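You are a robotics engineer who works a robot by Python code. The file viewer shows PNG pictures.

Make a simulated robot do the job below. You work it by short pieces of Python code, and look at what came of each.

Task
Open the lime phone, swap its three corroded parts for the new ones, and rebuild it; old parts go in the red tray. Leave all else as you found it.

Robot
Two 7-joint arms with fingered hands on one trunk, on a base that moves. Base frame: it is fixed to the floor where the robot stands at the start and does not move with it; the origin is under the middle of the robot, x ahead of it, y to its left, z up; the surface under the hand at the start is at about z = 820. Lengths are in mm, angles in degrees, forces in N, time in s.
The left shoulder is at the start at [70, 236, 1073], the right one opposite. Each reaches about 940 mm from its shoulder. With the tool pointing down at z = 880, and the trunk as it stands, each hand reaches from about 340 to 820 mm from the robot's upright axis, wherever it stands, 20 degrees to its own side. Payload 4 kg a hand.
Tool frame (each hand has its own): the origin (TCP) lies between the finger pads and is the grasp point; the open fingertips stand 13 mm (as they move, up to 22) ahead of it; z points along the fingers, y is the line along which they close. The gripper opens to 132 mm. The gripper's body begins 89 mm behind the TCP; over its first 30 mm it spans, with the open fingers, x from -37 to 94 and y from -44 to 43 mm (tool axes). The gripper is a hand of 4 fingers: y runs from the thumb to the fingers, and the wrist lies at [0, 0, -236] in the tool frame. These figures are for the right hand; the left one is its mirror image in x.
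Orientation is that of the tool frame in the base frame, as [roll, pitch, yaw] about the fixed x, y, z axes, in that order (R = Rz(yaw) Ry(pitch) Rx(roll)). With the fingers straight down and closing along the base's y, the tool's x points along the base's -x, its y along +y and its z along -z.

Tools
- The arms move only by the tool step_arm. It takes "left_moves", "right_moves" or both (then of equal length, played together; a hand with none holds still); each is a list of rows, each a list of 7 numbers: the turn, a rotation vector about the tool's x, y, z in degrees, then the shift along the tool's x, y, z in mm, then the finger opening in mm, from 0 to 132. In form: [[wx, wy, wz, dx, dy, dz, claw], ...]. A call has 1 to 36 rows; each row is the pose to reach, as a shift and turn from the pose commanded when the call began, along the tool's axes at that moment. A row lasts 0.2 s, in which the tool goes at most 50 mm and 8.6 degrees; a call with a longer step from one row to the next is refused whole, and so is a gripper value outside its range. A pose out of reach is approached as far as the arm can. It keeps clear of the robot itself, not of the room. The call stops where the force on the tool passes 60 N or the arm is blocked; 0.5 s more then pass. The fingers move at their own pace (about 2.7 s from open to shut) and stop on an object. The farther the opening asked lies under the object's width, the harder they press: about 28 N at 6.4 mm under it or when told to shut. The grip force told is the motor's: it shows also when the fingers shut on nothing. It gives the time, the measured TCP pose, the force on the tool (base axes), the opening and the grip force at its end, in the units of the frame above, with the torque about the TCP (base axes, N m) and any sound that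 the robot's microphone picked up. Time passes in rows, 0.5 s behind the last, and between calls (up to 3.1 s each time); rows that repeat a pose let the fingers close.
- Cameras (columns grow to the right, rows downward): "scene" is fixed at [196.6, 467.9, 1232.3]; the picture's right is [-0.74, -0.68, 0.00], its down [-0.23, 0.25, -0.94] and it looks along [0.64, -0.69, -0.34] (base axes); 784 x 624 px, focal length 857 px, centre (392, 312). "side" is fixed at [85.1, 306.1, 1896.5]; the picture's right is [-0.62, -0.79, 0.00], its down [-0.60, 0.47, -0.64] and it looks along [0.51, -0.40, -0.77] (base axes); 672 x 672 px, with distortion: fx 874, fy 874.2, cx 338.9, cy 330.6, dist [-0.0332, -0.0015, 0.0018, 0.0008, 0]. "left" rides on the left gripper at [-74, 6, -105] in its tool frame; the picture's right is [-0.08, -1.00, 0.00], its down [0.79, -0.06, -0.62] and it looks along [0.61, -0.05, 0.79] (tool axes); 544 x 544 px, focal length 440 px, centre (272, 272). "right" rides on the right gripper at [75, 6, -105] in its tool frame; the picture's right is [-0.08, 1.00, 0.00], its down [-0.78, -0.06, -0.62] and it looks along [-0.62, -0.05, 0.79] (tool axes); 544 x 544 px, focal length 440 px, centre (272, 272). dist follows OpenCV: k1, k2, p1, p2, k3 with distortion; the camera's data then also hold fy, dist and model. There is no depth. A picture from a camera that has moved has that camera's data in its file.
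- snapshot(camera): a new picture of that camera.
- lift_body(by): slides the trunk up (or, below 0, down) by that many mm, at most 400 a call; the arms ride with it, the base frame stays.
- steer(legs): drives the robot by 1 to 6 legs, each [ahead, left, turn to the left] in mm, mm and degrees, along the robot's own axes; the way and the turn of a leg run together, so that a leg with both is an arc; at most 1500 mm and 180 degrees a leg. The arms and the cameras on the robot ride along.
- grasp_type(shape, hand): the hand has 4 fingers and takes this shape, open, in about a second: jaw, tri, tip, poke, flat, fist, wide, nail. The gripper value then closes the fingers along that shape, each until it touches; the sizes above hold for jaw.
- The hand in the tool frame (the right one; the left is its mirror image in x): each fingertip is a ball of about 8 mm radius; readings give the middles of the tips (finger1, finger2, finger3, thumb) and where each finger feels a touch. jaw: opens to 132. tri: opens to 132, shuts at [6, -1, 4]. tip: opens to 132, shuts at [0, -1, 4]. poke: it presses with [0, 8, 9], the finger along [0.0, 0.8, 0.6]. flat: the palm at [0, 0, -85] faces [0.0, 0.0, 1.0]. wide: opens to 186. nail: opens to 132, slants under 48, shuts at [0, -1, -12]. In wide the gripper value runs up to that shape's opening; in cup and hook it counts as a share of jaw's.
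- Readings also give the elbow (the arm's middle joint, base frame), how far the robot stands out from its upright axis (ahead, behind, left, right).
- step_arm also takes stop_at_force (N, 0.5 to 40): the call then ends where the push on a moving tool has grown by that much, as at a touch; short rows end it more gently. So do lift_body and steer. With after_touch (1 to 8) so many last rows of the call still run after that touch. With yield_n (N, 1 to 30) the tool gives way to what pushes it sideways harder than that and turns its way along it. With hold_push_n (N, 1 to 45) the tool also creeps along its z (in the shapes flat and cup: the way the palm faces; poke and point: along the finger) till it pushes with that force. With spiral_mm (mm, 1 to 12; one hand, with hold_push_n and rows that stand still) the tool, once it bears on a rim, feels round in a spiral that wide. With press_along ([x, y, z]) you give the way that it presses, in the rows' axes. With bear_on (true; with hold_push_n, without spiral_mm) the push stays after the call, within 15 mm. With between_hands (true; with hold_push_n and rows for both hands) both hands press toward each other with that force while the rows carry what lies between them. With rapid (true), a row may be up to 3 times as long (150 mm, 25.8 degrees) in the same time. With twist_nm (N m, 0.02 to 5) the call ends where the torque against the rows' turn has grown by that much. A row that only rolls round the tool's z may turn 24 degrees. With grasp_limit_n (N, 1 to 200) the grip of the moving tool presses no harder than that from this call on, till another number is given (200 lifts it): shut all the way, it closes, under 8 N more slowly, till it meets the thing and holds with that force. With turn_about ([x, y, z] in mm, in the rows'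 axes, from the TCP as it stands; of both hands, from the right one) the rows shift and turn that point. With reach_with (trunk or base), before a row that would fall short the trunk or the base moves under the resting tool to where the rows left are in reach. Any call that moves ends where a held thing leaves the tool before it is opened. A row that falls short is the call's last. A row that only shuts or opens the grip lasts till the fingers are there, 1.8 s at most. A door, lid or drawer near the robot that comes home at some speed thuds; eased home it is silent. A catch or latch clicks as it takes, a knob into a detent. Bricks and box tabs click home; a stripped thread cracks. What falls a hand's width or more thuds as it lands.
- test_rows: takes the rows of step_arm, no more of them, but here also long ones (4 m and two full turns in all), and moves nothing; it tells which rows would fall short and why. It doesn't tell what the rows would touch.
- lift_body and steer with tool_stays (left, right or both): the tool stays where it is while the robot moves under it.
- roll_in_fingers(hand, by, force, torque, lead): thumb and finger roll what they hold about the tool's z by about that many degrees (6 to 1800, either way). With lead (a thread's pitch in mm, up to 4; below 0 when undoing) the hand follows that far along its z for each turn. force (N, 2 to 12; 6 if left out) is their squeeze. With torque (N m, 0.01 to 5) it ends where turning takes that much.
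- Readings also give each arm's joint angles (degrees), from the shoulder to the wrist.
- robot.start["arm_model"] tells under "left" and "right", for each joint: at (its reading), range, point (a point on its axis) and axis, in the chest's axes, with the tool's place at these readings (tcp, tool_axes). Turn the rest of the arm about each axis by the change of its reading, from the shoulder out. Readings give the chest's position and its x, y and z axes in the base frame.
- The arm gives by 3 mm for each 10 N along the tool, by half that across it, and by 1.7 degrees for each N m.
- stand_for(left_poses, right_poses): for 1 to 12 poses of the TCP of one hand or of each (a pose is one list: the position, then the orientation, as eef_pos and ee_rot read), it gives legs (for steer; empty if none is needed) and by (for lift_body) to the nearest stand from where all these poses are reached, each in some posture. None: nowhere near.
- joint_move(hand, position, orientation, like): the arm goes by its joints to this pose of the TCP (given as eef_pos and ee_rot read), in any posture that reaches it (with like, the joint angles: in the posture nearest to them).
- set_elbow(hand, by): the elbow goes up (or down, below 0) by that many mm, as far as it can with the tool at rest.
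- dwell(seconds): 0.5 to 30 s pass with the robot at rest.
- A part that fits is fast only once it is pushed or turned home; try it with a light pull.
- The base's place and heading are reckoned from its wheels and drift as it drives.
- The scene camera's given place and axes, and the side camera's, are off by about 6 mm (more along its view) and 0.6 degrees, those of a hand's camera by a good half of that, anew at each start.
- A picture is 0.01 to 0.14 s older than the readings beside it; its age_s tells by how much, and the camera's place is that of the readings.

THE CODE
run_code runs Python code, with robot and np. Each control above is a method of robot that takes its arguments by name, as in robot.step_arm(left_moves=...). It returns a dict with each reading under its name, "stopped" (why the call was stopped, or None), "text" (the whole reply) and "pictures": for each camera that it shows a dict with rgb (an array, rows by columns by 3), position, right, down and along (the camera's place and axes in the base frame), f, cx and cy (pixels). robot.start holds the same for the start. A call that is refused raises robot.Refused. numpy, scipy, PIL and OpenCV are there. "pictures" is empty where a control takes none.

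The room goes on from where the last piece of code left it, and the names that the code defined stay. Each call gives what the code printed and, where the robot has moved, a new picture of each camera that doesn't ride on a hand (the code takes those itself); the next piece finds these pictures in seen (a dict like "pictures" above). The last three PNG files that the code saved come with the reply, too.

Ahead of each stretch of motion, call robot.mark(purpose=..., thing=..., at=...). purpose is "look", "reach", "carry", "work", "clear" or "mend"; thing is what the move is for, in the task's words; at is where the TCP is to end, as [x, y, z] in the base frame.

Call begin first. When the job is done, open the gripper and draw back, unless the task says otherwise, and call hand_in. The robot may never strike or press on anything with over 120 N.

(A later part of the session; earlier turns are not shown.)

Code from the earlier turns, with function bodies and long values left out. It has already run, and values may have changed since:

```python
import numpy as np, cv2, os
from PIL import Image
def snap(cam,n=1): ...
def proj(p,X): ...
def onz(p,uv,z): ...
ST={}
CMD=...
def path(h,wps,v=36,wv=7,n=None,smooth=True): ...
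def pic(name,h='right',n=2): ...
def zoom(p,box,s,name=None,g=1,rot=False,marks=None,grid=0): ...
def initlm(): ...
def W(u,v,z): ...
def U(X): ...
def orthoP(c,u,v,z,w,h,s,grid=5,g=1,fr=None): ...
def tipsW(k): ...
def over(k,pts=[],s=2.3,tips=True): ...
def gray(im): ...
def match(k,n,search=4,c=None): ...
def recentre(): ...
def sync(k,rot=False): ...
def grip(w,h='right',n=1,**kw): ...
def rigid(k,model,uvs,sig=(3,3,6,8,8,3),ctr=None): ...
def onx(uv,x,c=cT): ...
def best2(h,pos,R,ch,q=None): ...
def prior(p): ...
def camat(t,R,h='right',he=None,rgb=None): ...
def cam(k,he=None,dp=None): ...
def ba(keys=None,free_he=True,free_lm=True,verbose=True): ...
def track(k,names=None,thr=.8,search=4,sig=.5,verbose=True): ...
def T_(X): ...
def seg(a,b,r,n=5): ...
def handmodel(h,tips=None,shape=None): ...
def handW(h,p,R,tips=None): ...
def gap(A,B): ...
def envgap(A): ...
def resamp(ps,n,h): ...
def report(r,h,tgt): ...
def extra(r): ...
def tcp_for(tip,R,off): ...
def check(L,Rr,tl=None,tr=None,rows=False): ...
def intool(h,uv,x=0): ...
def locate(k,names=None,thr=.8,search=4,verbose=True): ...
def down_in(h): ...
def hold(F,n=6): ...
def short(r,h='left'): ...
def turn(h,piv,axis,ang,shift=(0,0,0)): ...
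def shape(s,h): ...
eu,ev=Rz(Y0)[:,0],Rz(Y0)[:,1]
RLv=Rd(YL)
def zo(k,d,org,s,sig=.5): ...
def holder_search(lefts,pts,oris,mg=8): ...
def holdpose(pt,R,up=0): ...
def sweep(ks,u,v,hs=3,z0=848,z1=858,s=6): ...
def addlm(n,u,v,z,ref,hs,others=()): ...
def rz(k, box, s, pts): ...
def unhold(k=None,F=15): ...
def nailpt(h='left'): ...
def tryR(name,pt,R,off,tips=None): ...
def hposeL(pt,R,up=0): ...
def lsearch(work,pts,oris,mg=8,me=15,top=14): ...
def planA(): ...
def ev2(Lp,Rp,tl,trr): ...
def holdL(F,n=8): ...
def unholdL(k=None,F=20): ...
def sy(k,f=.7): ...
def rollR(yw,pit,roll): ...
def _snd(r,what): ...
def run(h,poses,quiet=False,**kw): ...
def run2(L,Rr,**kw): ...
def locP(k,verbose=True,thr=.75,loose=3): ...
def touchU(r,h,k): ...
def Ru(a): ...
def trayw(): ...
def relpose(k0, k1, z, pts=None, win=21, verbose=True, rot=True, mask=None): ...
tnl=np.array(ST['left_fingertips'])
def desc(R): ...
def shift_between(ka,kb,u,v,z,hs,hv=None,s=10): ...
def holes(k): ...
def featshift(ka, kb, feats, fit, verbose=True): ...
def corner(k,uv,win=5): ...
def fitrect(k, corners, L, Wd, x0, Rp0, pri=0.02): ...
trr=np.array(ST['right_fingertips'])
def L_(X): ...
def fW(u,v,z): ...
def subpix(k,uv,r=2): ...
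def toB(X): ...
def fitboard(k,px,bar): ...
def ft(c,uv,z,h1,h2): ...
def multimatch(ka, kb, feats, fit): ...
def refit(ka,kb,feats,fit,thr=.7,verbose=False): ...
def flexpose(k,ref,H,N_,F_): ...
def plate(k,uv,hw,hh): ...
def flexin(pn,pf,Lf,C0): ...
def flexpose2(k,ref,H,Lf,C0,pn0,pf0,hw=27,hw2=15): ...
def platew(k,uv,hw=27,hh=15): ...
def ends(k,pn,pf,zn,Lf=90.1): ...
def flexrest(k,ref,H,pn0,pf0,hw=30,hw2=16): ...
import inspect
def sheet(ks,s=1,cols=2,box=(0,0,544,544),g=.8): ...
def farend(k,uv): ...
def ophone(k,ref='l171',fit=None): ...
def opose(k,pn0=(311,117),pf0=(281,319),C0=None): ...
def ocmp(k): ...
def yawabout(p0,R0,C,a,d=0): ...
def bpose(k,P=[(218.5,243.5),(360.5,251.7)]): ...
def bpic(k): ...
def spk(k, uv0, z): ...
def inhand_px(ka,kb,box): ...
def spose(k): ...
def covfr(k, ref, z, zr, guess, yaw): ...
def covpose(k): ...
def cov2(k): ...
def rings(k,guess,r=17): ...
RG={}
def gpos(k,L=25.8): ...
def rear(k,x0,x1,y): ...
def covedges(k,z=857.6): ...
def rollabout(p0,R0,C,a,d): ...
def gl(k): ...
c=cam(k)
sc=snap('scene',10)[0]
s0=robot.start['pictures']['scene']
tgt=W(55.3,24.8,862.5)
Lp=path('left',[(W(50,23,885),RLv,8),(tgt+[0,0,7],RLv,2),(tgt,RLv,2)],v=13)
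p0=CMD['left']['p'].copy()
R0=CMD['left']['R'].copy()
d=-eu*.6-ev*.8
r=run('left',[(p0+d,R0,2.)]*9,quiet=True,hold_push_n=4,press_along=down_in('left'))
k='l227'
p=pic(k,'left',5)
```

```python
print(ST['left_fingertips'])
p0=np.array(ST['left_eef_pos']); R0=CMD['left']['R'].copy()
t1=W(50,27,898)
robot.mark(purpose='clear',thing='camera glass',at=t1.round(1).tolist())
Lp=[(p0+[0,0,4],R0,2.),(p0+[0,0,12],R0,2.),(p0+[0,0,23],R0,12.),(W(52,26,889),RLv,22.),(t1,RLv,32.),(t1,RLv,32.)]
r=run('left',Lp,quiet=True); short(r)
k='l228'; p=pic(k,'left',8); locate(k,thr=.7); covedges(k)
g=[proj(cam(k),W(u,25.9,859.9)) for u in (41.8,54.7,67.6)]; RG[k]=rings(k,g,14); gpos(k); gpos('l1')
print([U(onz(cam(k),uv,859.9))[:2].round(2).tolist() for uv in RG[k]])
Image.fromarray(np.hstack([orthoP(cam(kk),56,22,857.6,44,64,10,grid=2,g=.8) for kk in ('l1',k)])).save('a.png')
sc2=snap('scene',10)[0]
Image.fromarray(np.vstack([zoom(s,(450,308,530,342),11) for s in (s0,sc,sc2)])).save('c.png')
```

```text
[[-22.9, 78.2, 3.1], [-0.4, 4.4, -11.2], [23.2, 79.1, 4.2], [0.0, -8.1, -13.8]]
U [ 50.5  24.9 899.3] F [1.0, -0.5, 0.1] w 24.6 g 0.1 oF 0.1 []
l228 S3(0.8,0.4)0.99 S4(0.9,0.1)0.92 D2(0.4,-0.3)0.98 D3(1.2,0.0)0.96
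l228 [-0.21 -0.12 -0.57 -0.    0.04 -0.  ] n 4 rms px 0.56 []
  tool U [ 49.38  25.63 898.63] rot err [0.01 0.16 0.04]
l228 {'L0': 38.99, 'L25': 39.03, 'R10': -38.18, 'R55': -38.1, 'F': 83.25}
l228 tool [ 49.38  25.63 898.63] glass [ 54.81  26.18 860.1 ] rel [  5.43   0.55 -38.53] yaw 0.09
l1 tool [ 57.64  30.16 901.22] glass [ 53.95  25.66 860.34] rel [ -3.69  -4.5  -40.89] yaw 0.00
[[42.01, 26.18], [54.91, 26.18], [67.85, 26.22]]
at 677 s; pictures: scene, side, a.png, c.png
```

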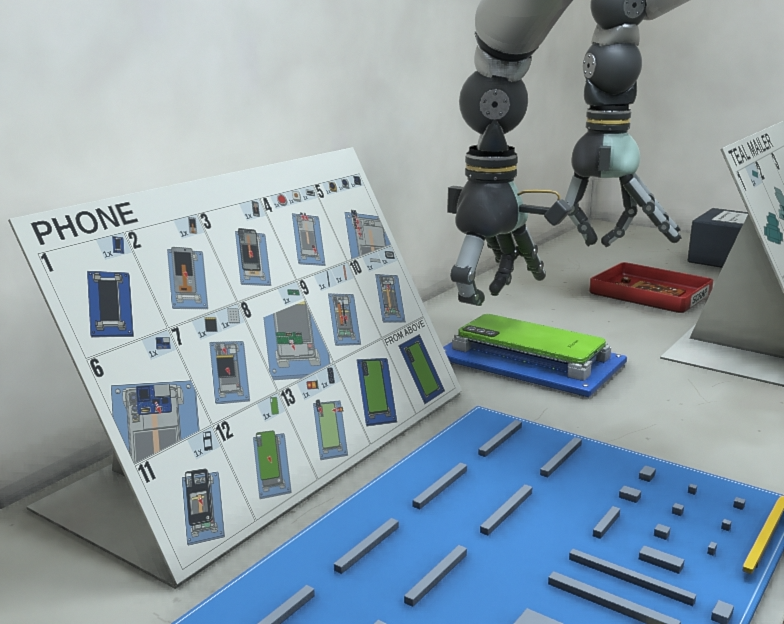

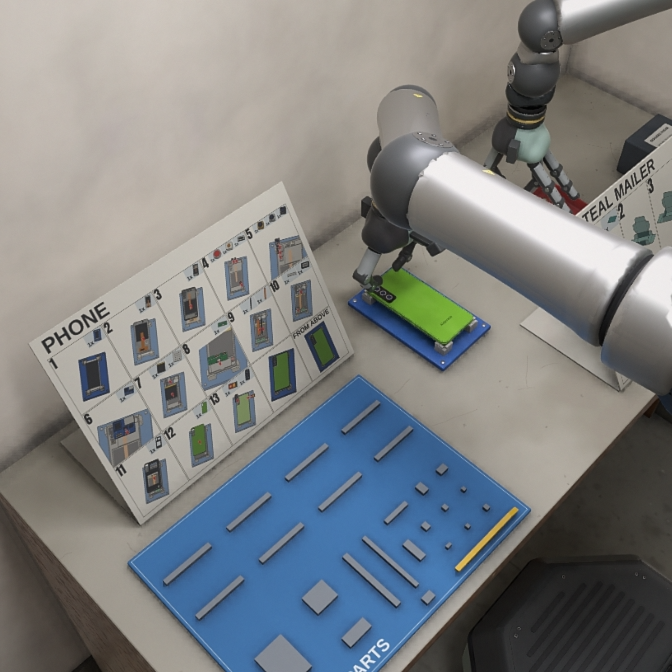

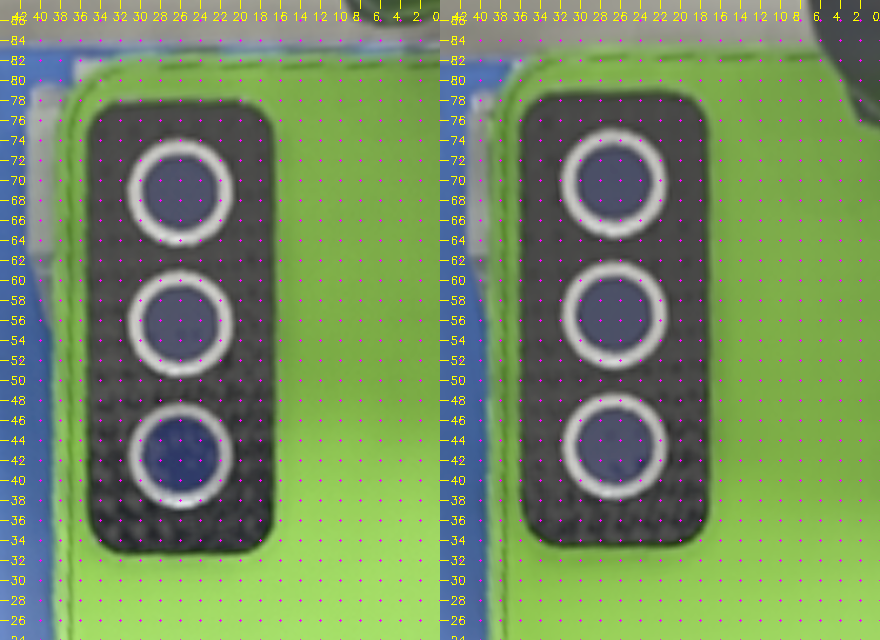

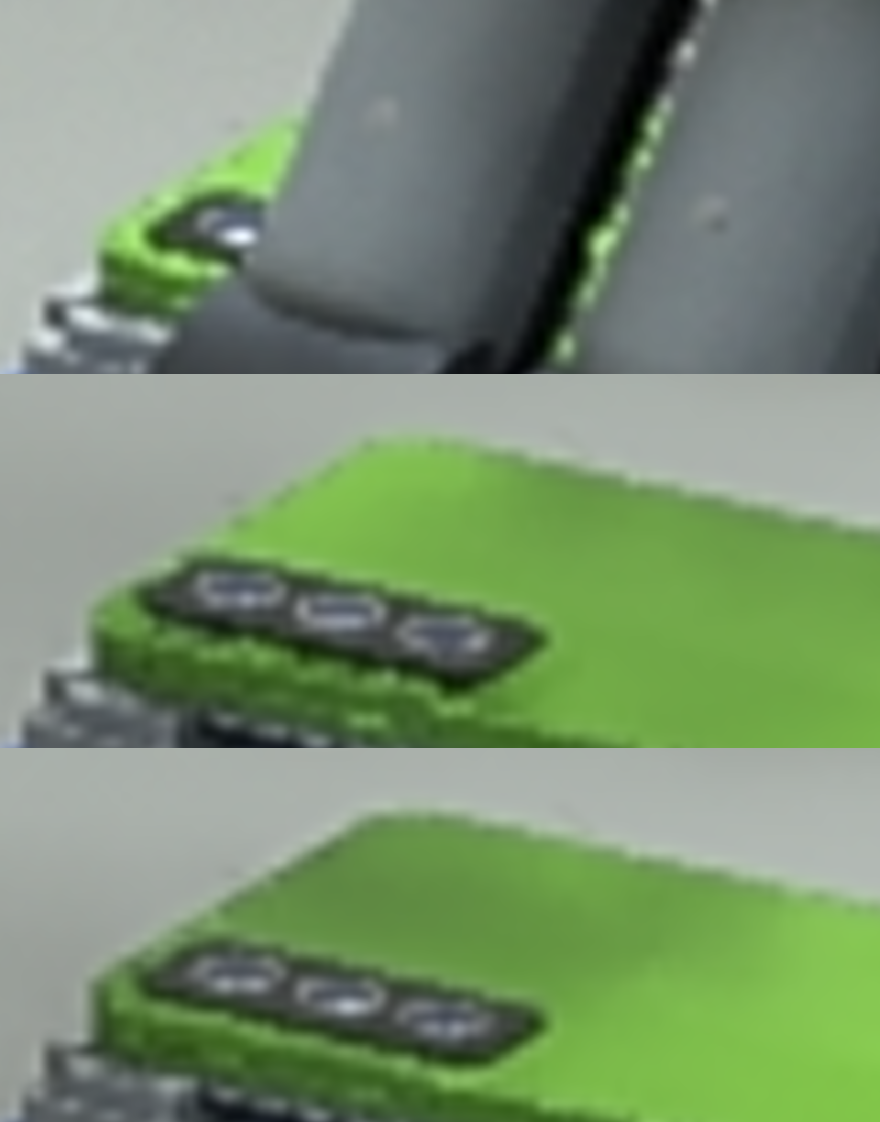

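```python
tl=W(-70,90,985); pr0=CMD['right']['p'].copy(); trg=pr0+[0,0,65]-ev*20
Lp=path('left',[(W(20,45,945),RLv,70),(tl,RLv,120)],v=16)
Rp2=path('right',[(trg,CMD['right']['R'],120)],n=len(Lp))
ok=check(Lp,Rp2,tnl,trr,rows=True)
if ok:
    robot.mark(purpose='clear',thing='lime phone',at=tl.round(1).tolist())
    r=run2(Lp+[Lp[-1]]*2,Rp2+[Rp2[-1]]*2); print(r['stopped'],r['left_width'],r['right_width'],[l for l in r['text'].split('\n') if 'heard' in l])
    sc3=snap('scene',8)[0]; sd3=snap('side',8)[0]
    Image.fromarray(np.hstack([robot.start['pictures']['side']['rgb'],sd3['rgb']])).save('a.png')
    Image.fromarray(np.vstack([zoom(sd3,(490,165,600,270),7),zoom(sc3,(580,250,720,320),5.5)])).save('b.png')
    pr,_=snap('right',4); pl_,_=snap('left',4); Image.fromarray(np.hstack([pr['rgb'],pl_['rgb']])).save('c.png')
```

```text
rows 13 hand gap min 155 end 224 env L 49 R 113
['every row is in reach']
L t 680.1 U [-69.1  87.9 984.4] err [ 1.2 -2.  -0.6] [-0.   0.2  0.1] F [0.4, -1.0, -0.1] M [0.02, -0.02, 0.01] w 108.6 g 0.1 q [101, 22, -112, 105, -69, 5, 81] clr 171
R t 680.1 U [  13.9 -270.8  990.1] err [-5.9 -1.8  0.1] [-0.   0.7 -0.9] F [0.8, 0.2, 0.3] M [0.0, 0.02, 0.02] w 84.3 g 0.1 q [101, 40, -115, 90, -71, 8, -58] clr 148
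   >> left_mean force: [0.12, 0.14, -0.31]
   >> right_mean force: [-0.15, 0.32, -0.15]
None 108.6 84.3 []
at 681 s; pictures: scene, side, a.png, b.png, c.png
```

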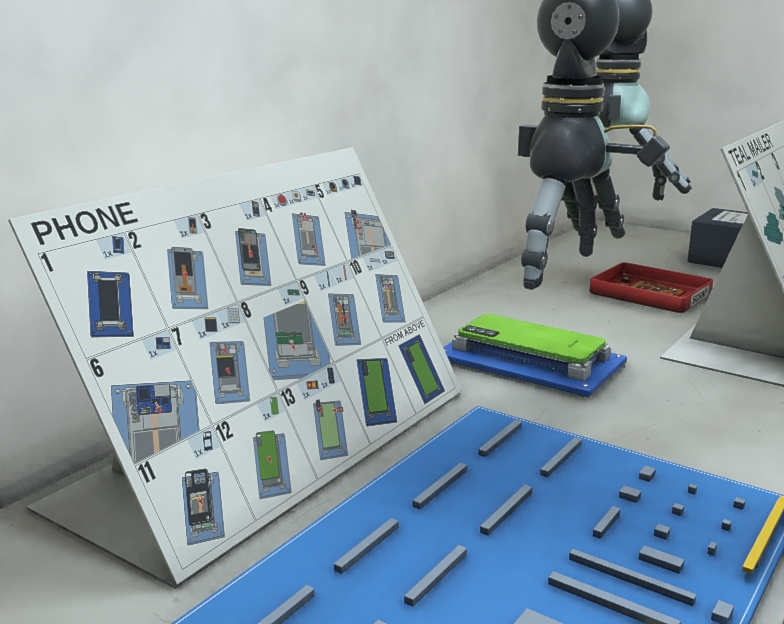

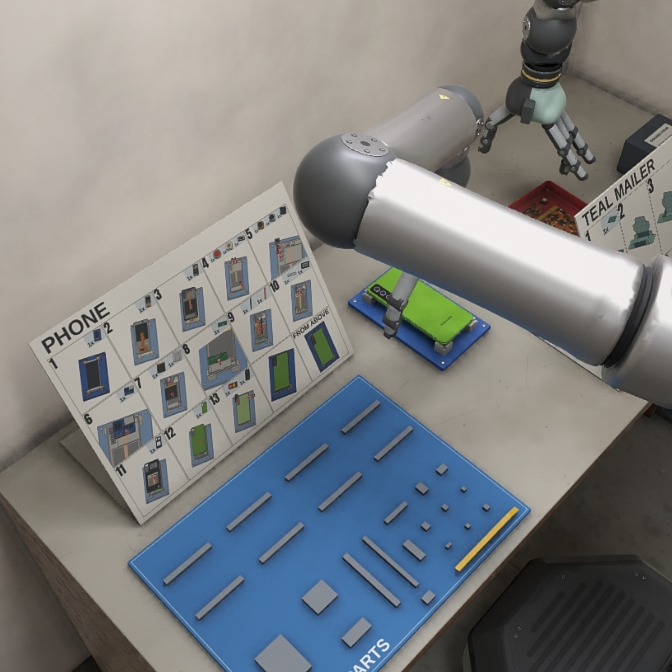

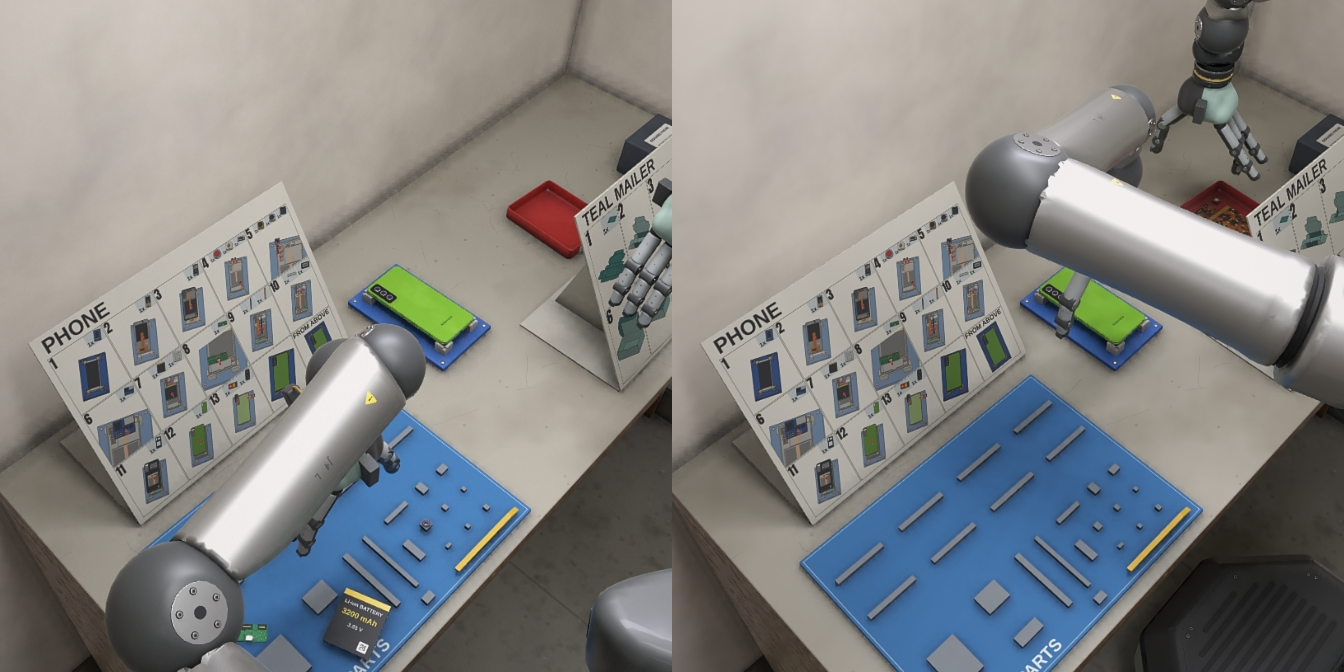

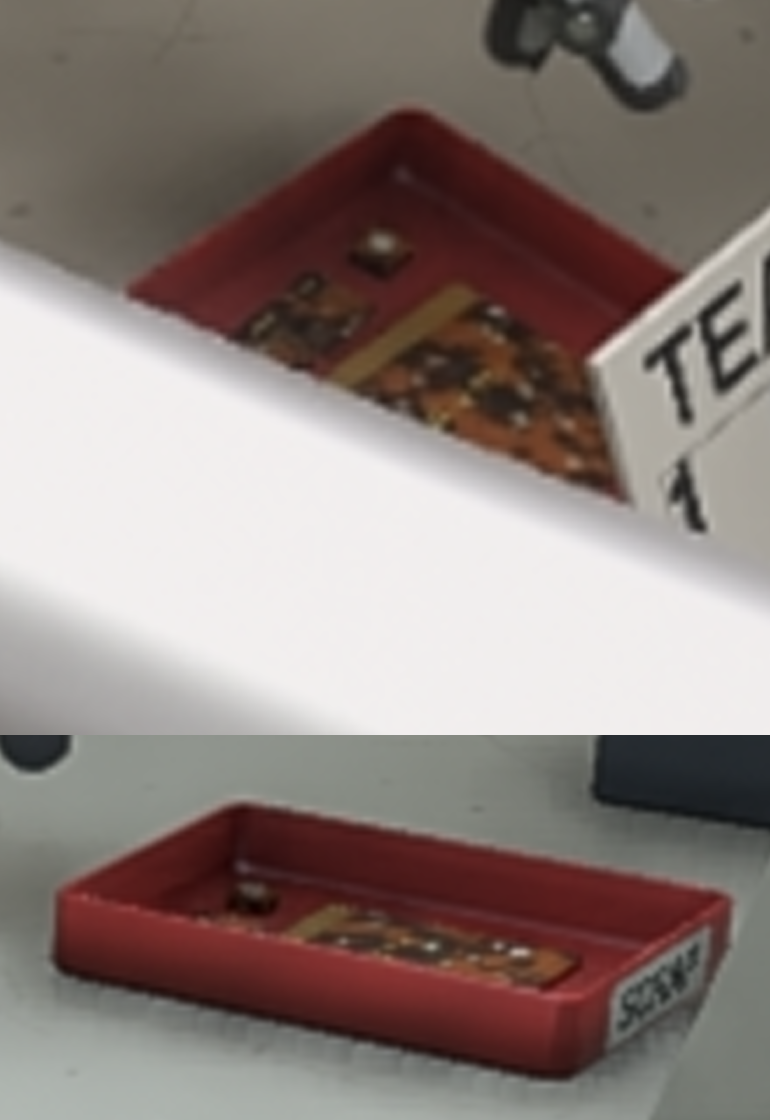

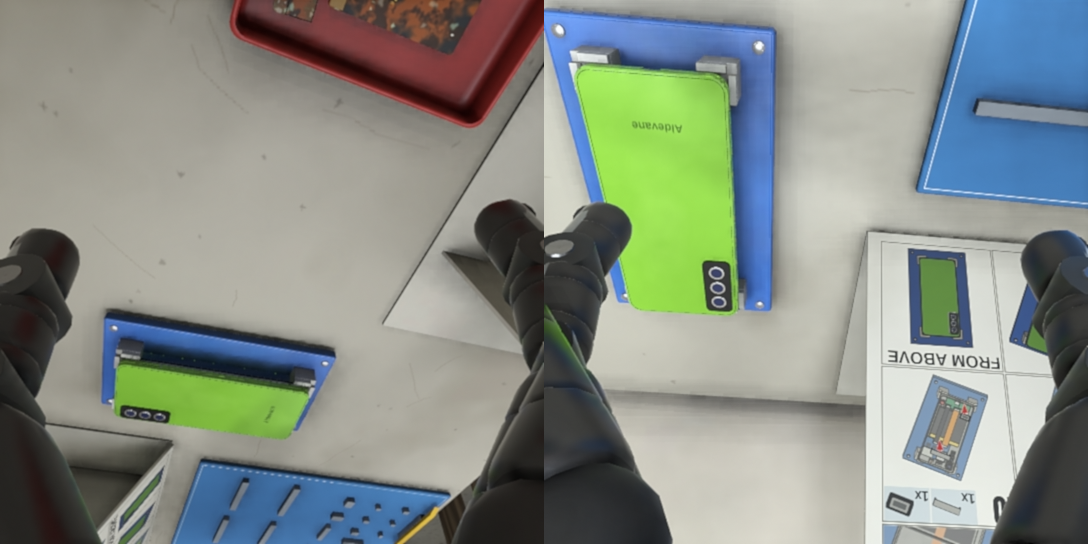

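```python
pr,_=snap('right',12); sc3=snap('scene',12)[0]
Image.fromarray(np.vstack([zoom(pr,(100,330,330,420),4.2,g=.6)[:,:960],np.hstack([zoom(s0,(560,335,600,385),12),zoom(sc3,(560,335,600,385),12)])])).save('a.png')
def gedge(p,x,y0,y1):
    im=p['rgb'].astype(float); col=(im[y0:y1,x-1:x+2,1]-im[y0:y1,x-1:x+2,2]).mean(1); th=col.max()*.35; i=np.nonzero(col>th)[0]
    a,b=i[0],i[-1]; return round(y0+a-(col[a]-th)/(col[a]-col[a-1]),2),round(y0+b+(col[b]-th)/(col[b]-col[b+1]),2)
for x in (575,578,581,584): print(x,gedge(s0,x,322,372),gedge(sc3,x,322,372))
```

```text
575 (np.float64(331.11), np.float64(360.68)) (np.float64(331.2), np.float64(361.31))
578 (np.float64(331.49), np.float64(361.16)) (np.float64(331.75), np.float64(360.75))
581 (np.float64(332.35), np.float64(361.32)) (np.float64(332.4), np.float64(360.78))
584 (np.float64(333.04), np.float64(361.09)) (np.float64(333.17), np.float64(360.77))
at 681 s; pictures: a.png
```

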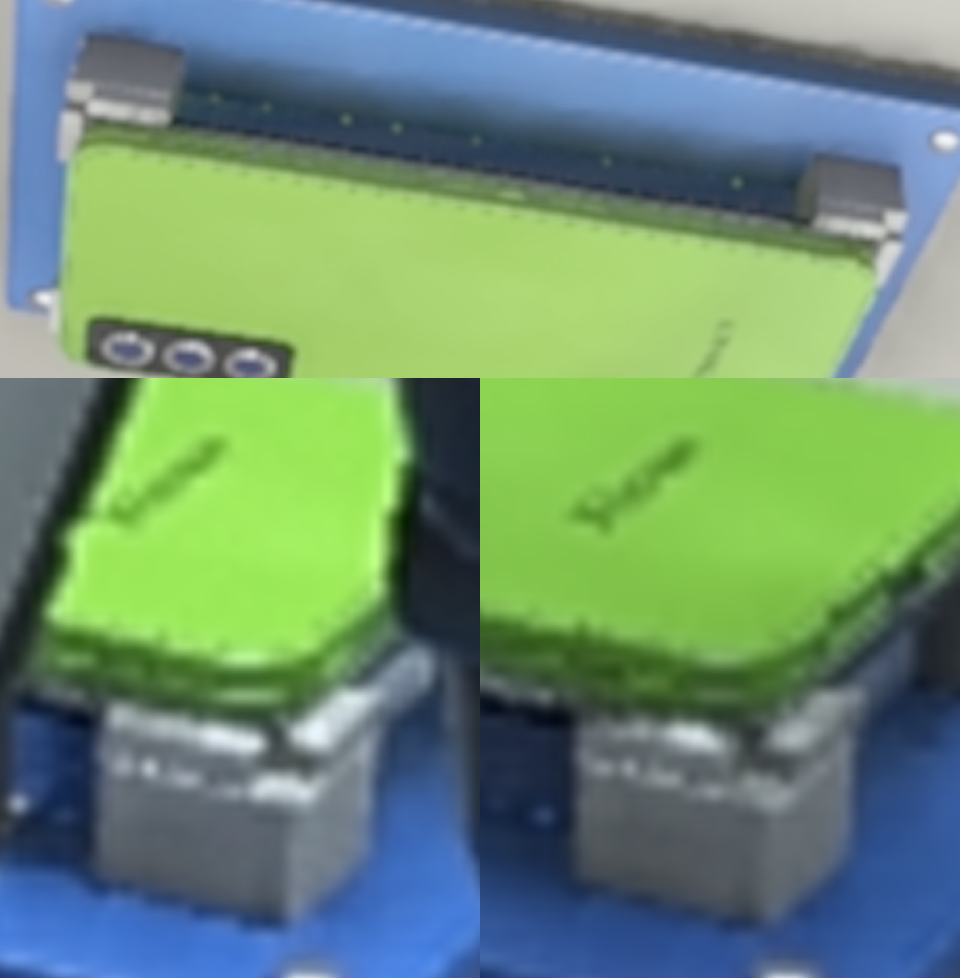

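Request:
hand_in()

```text
Handed in.
```

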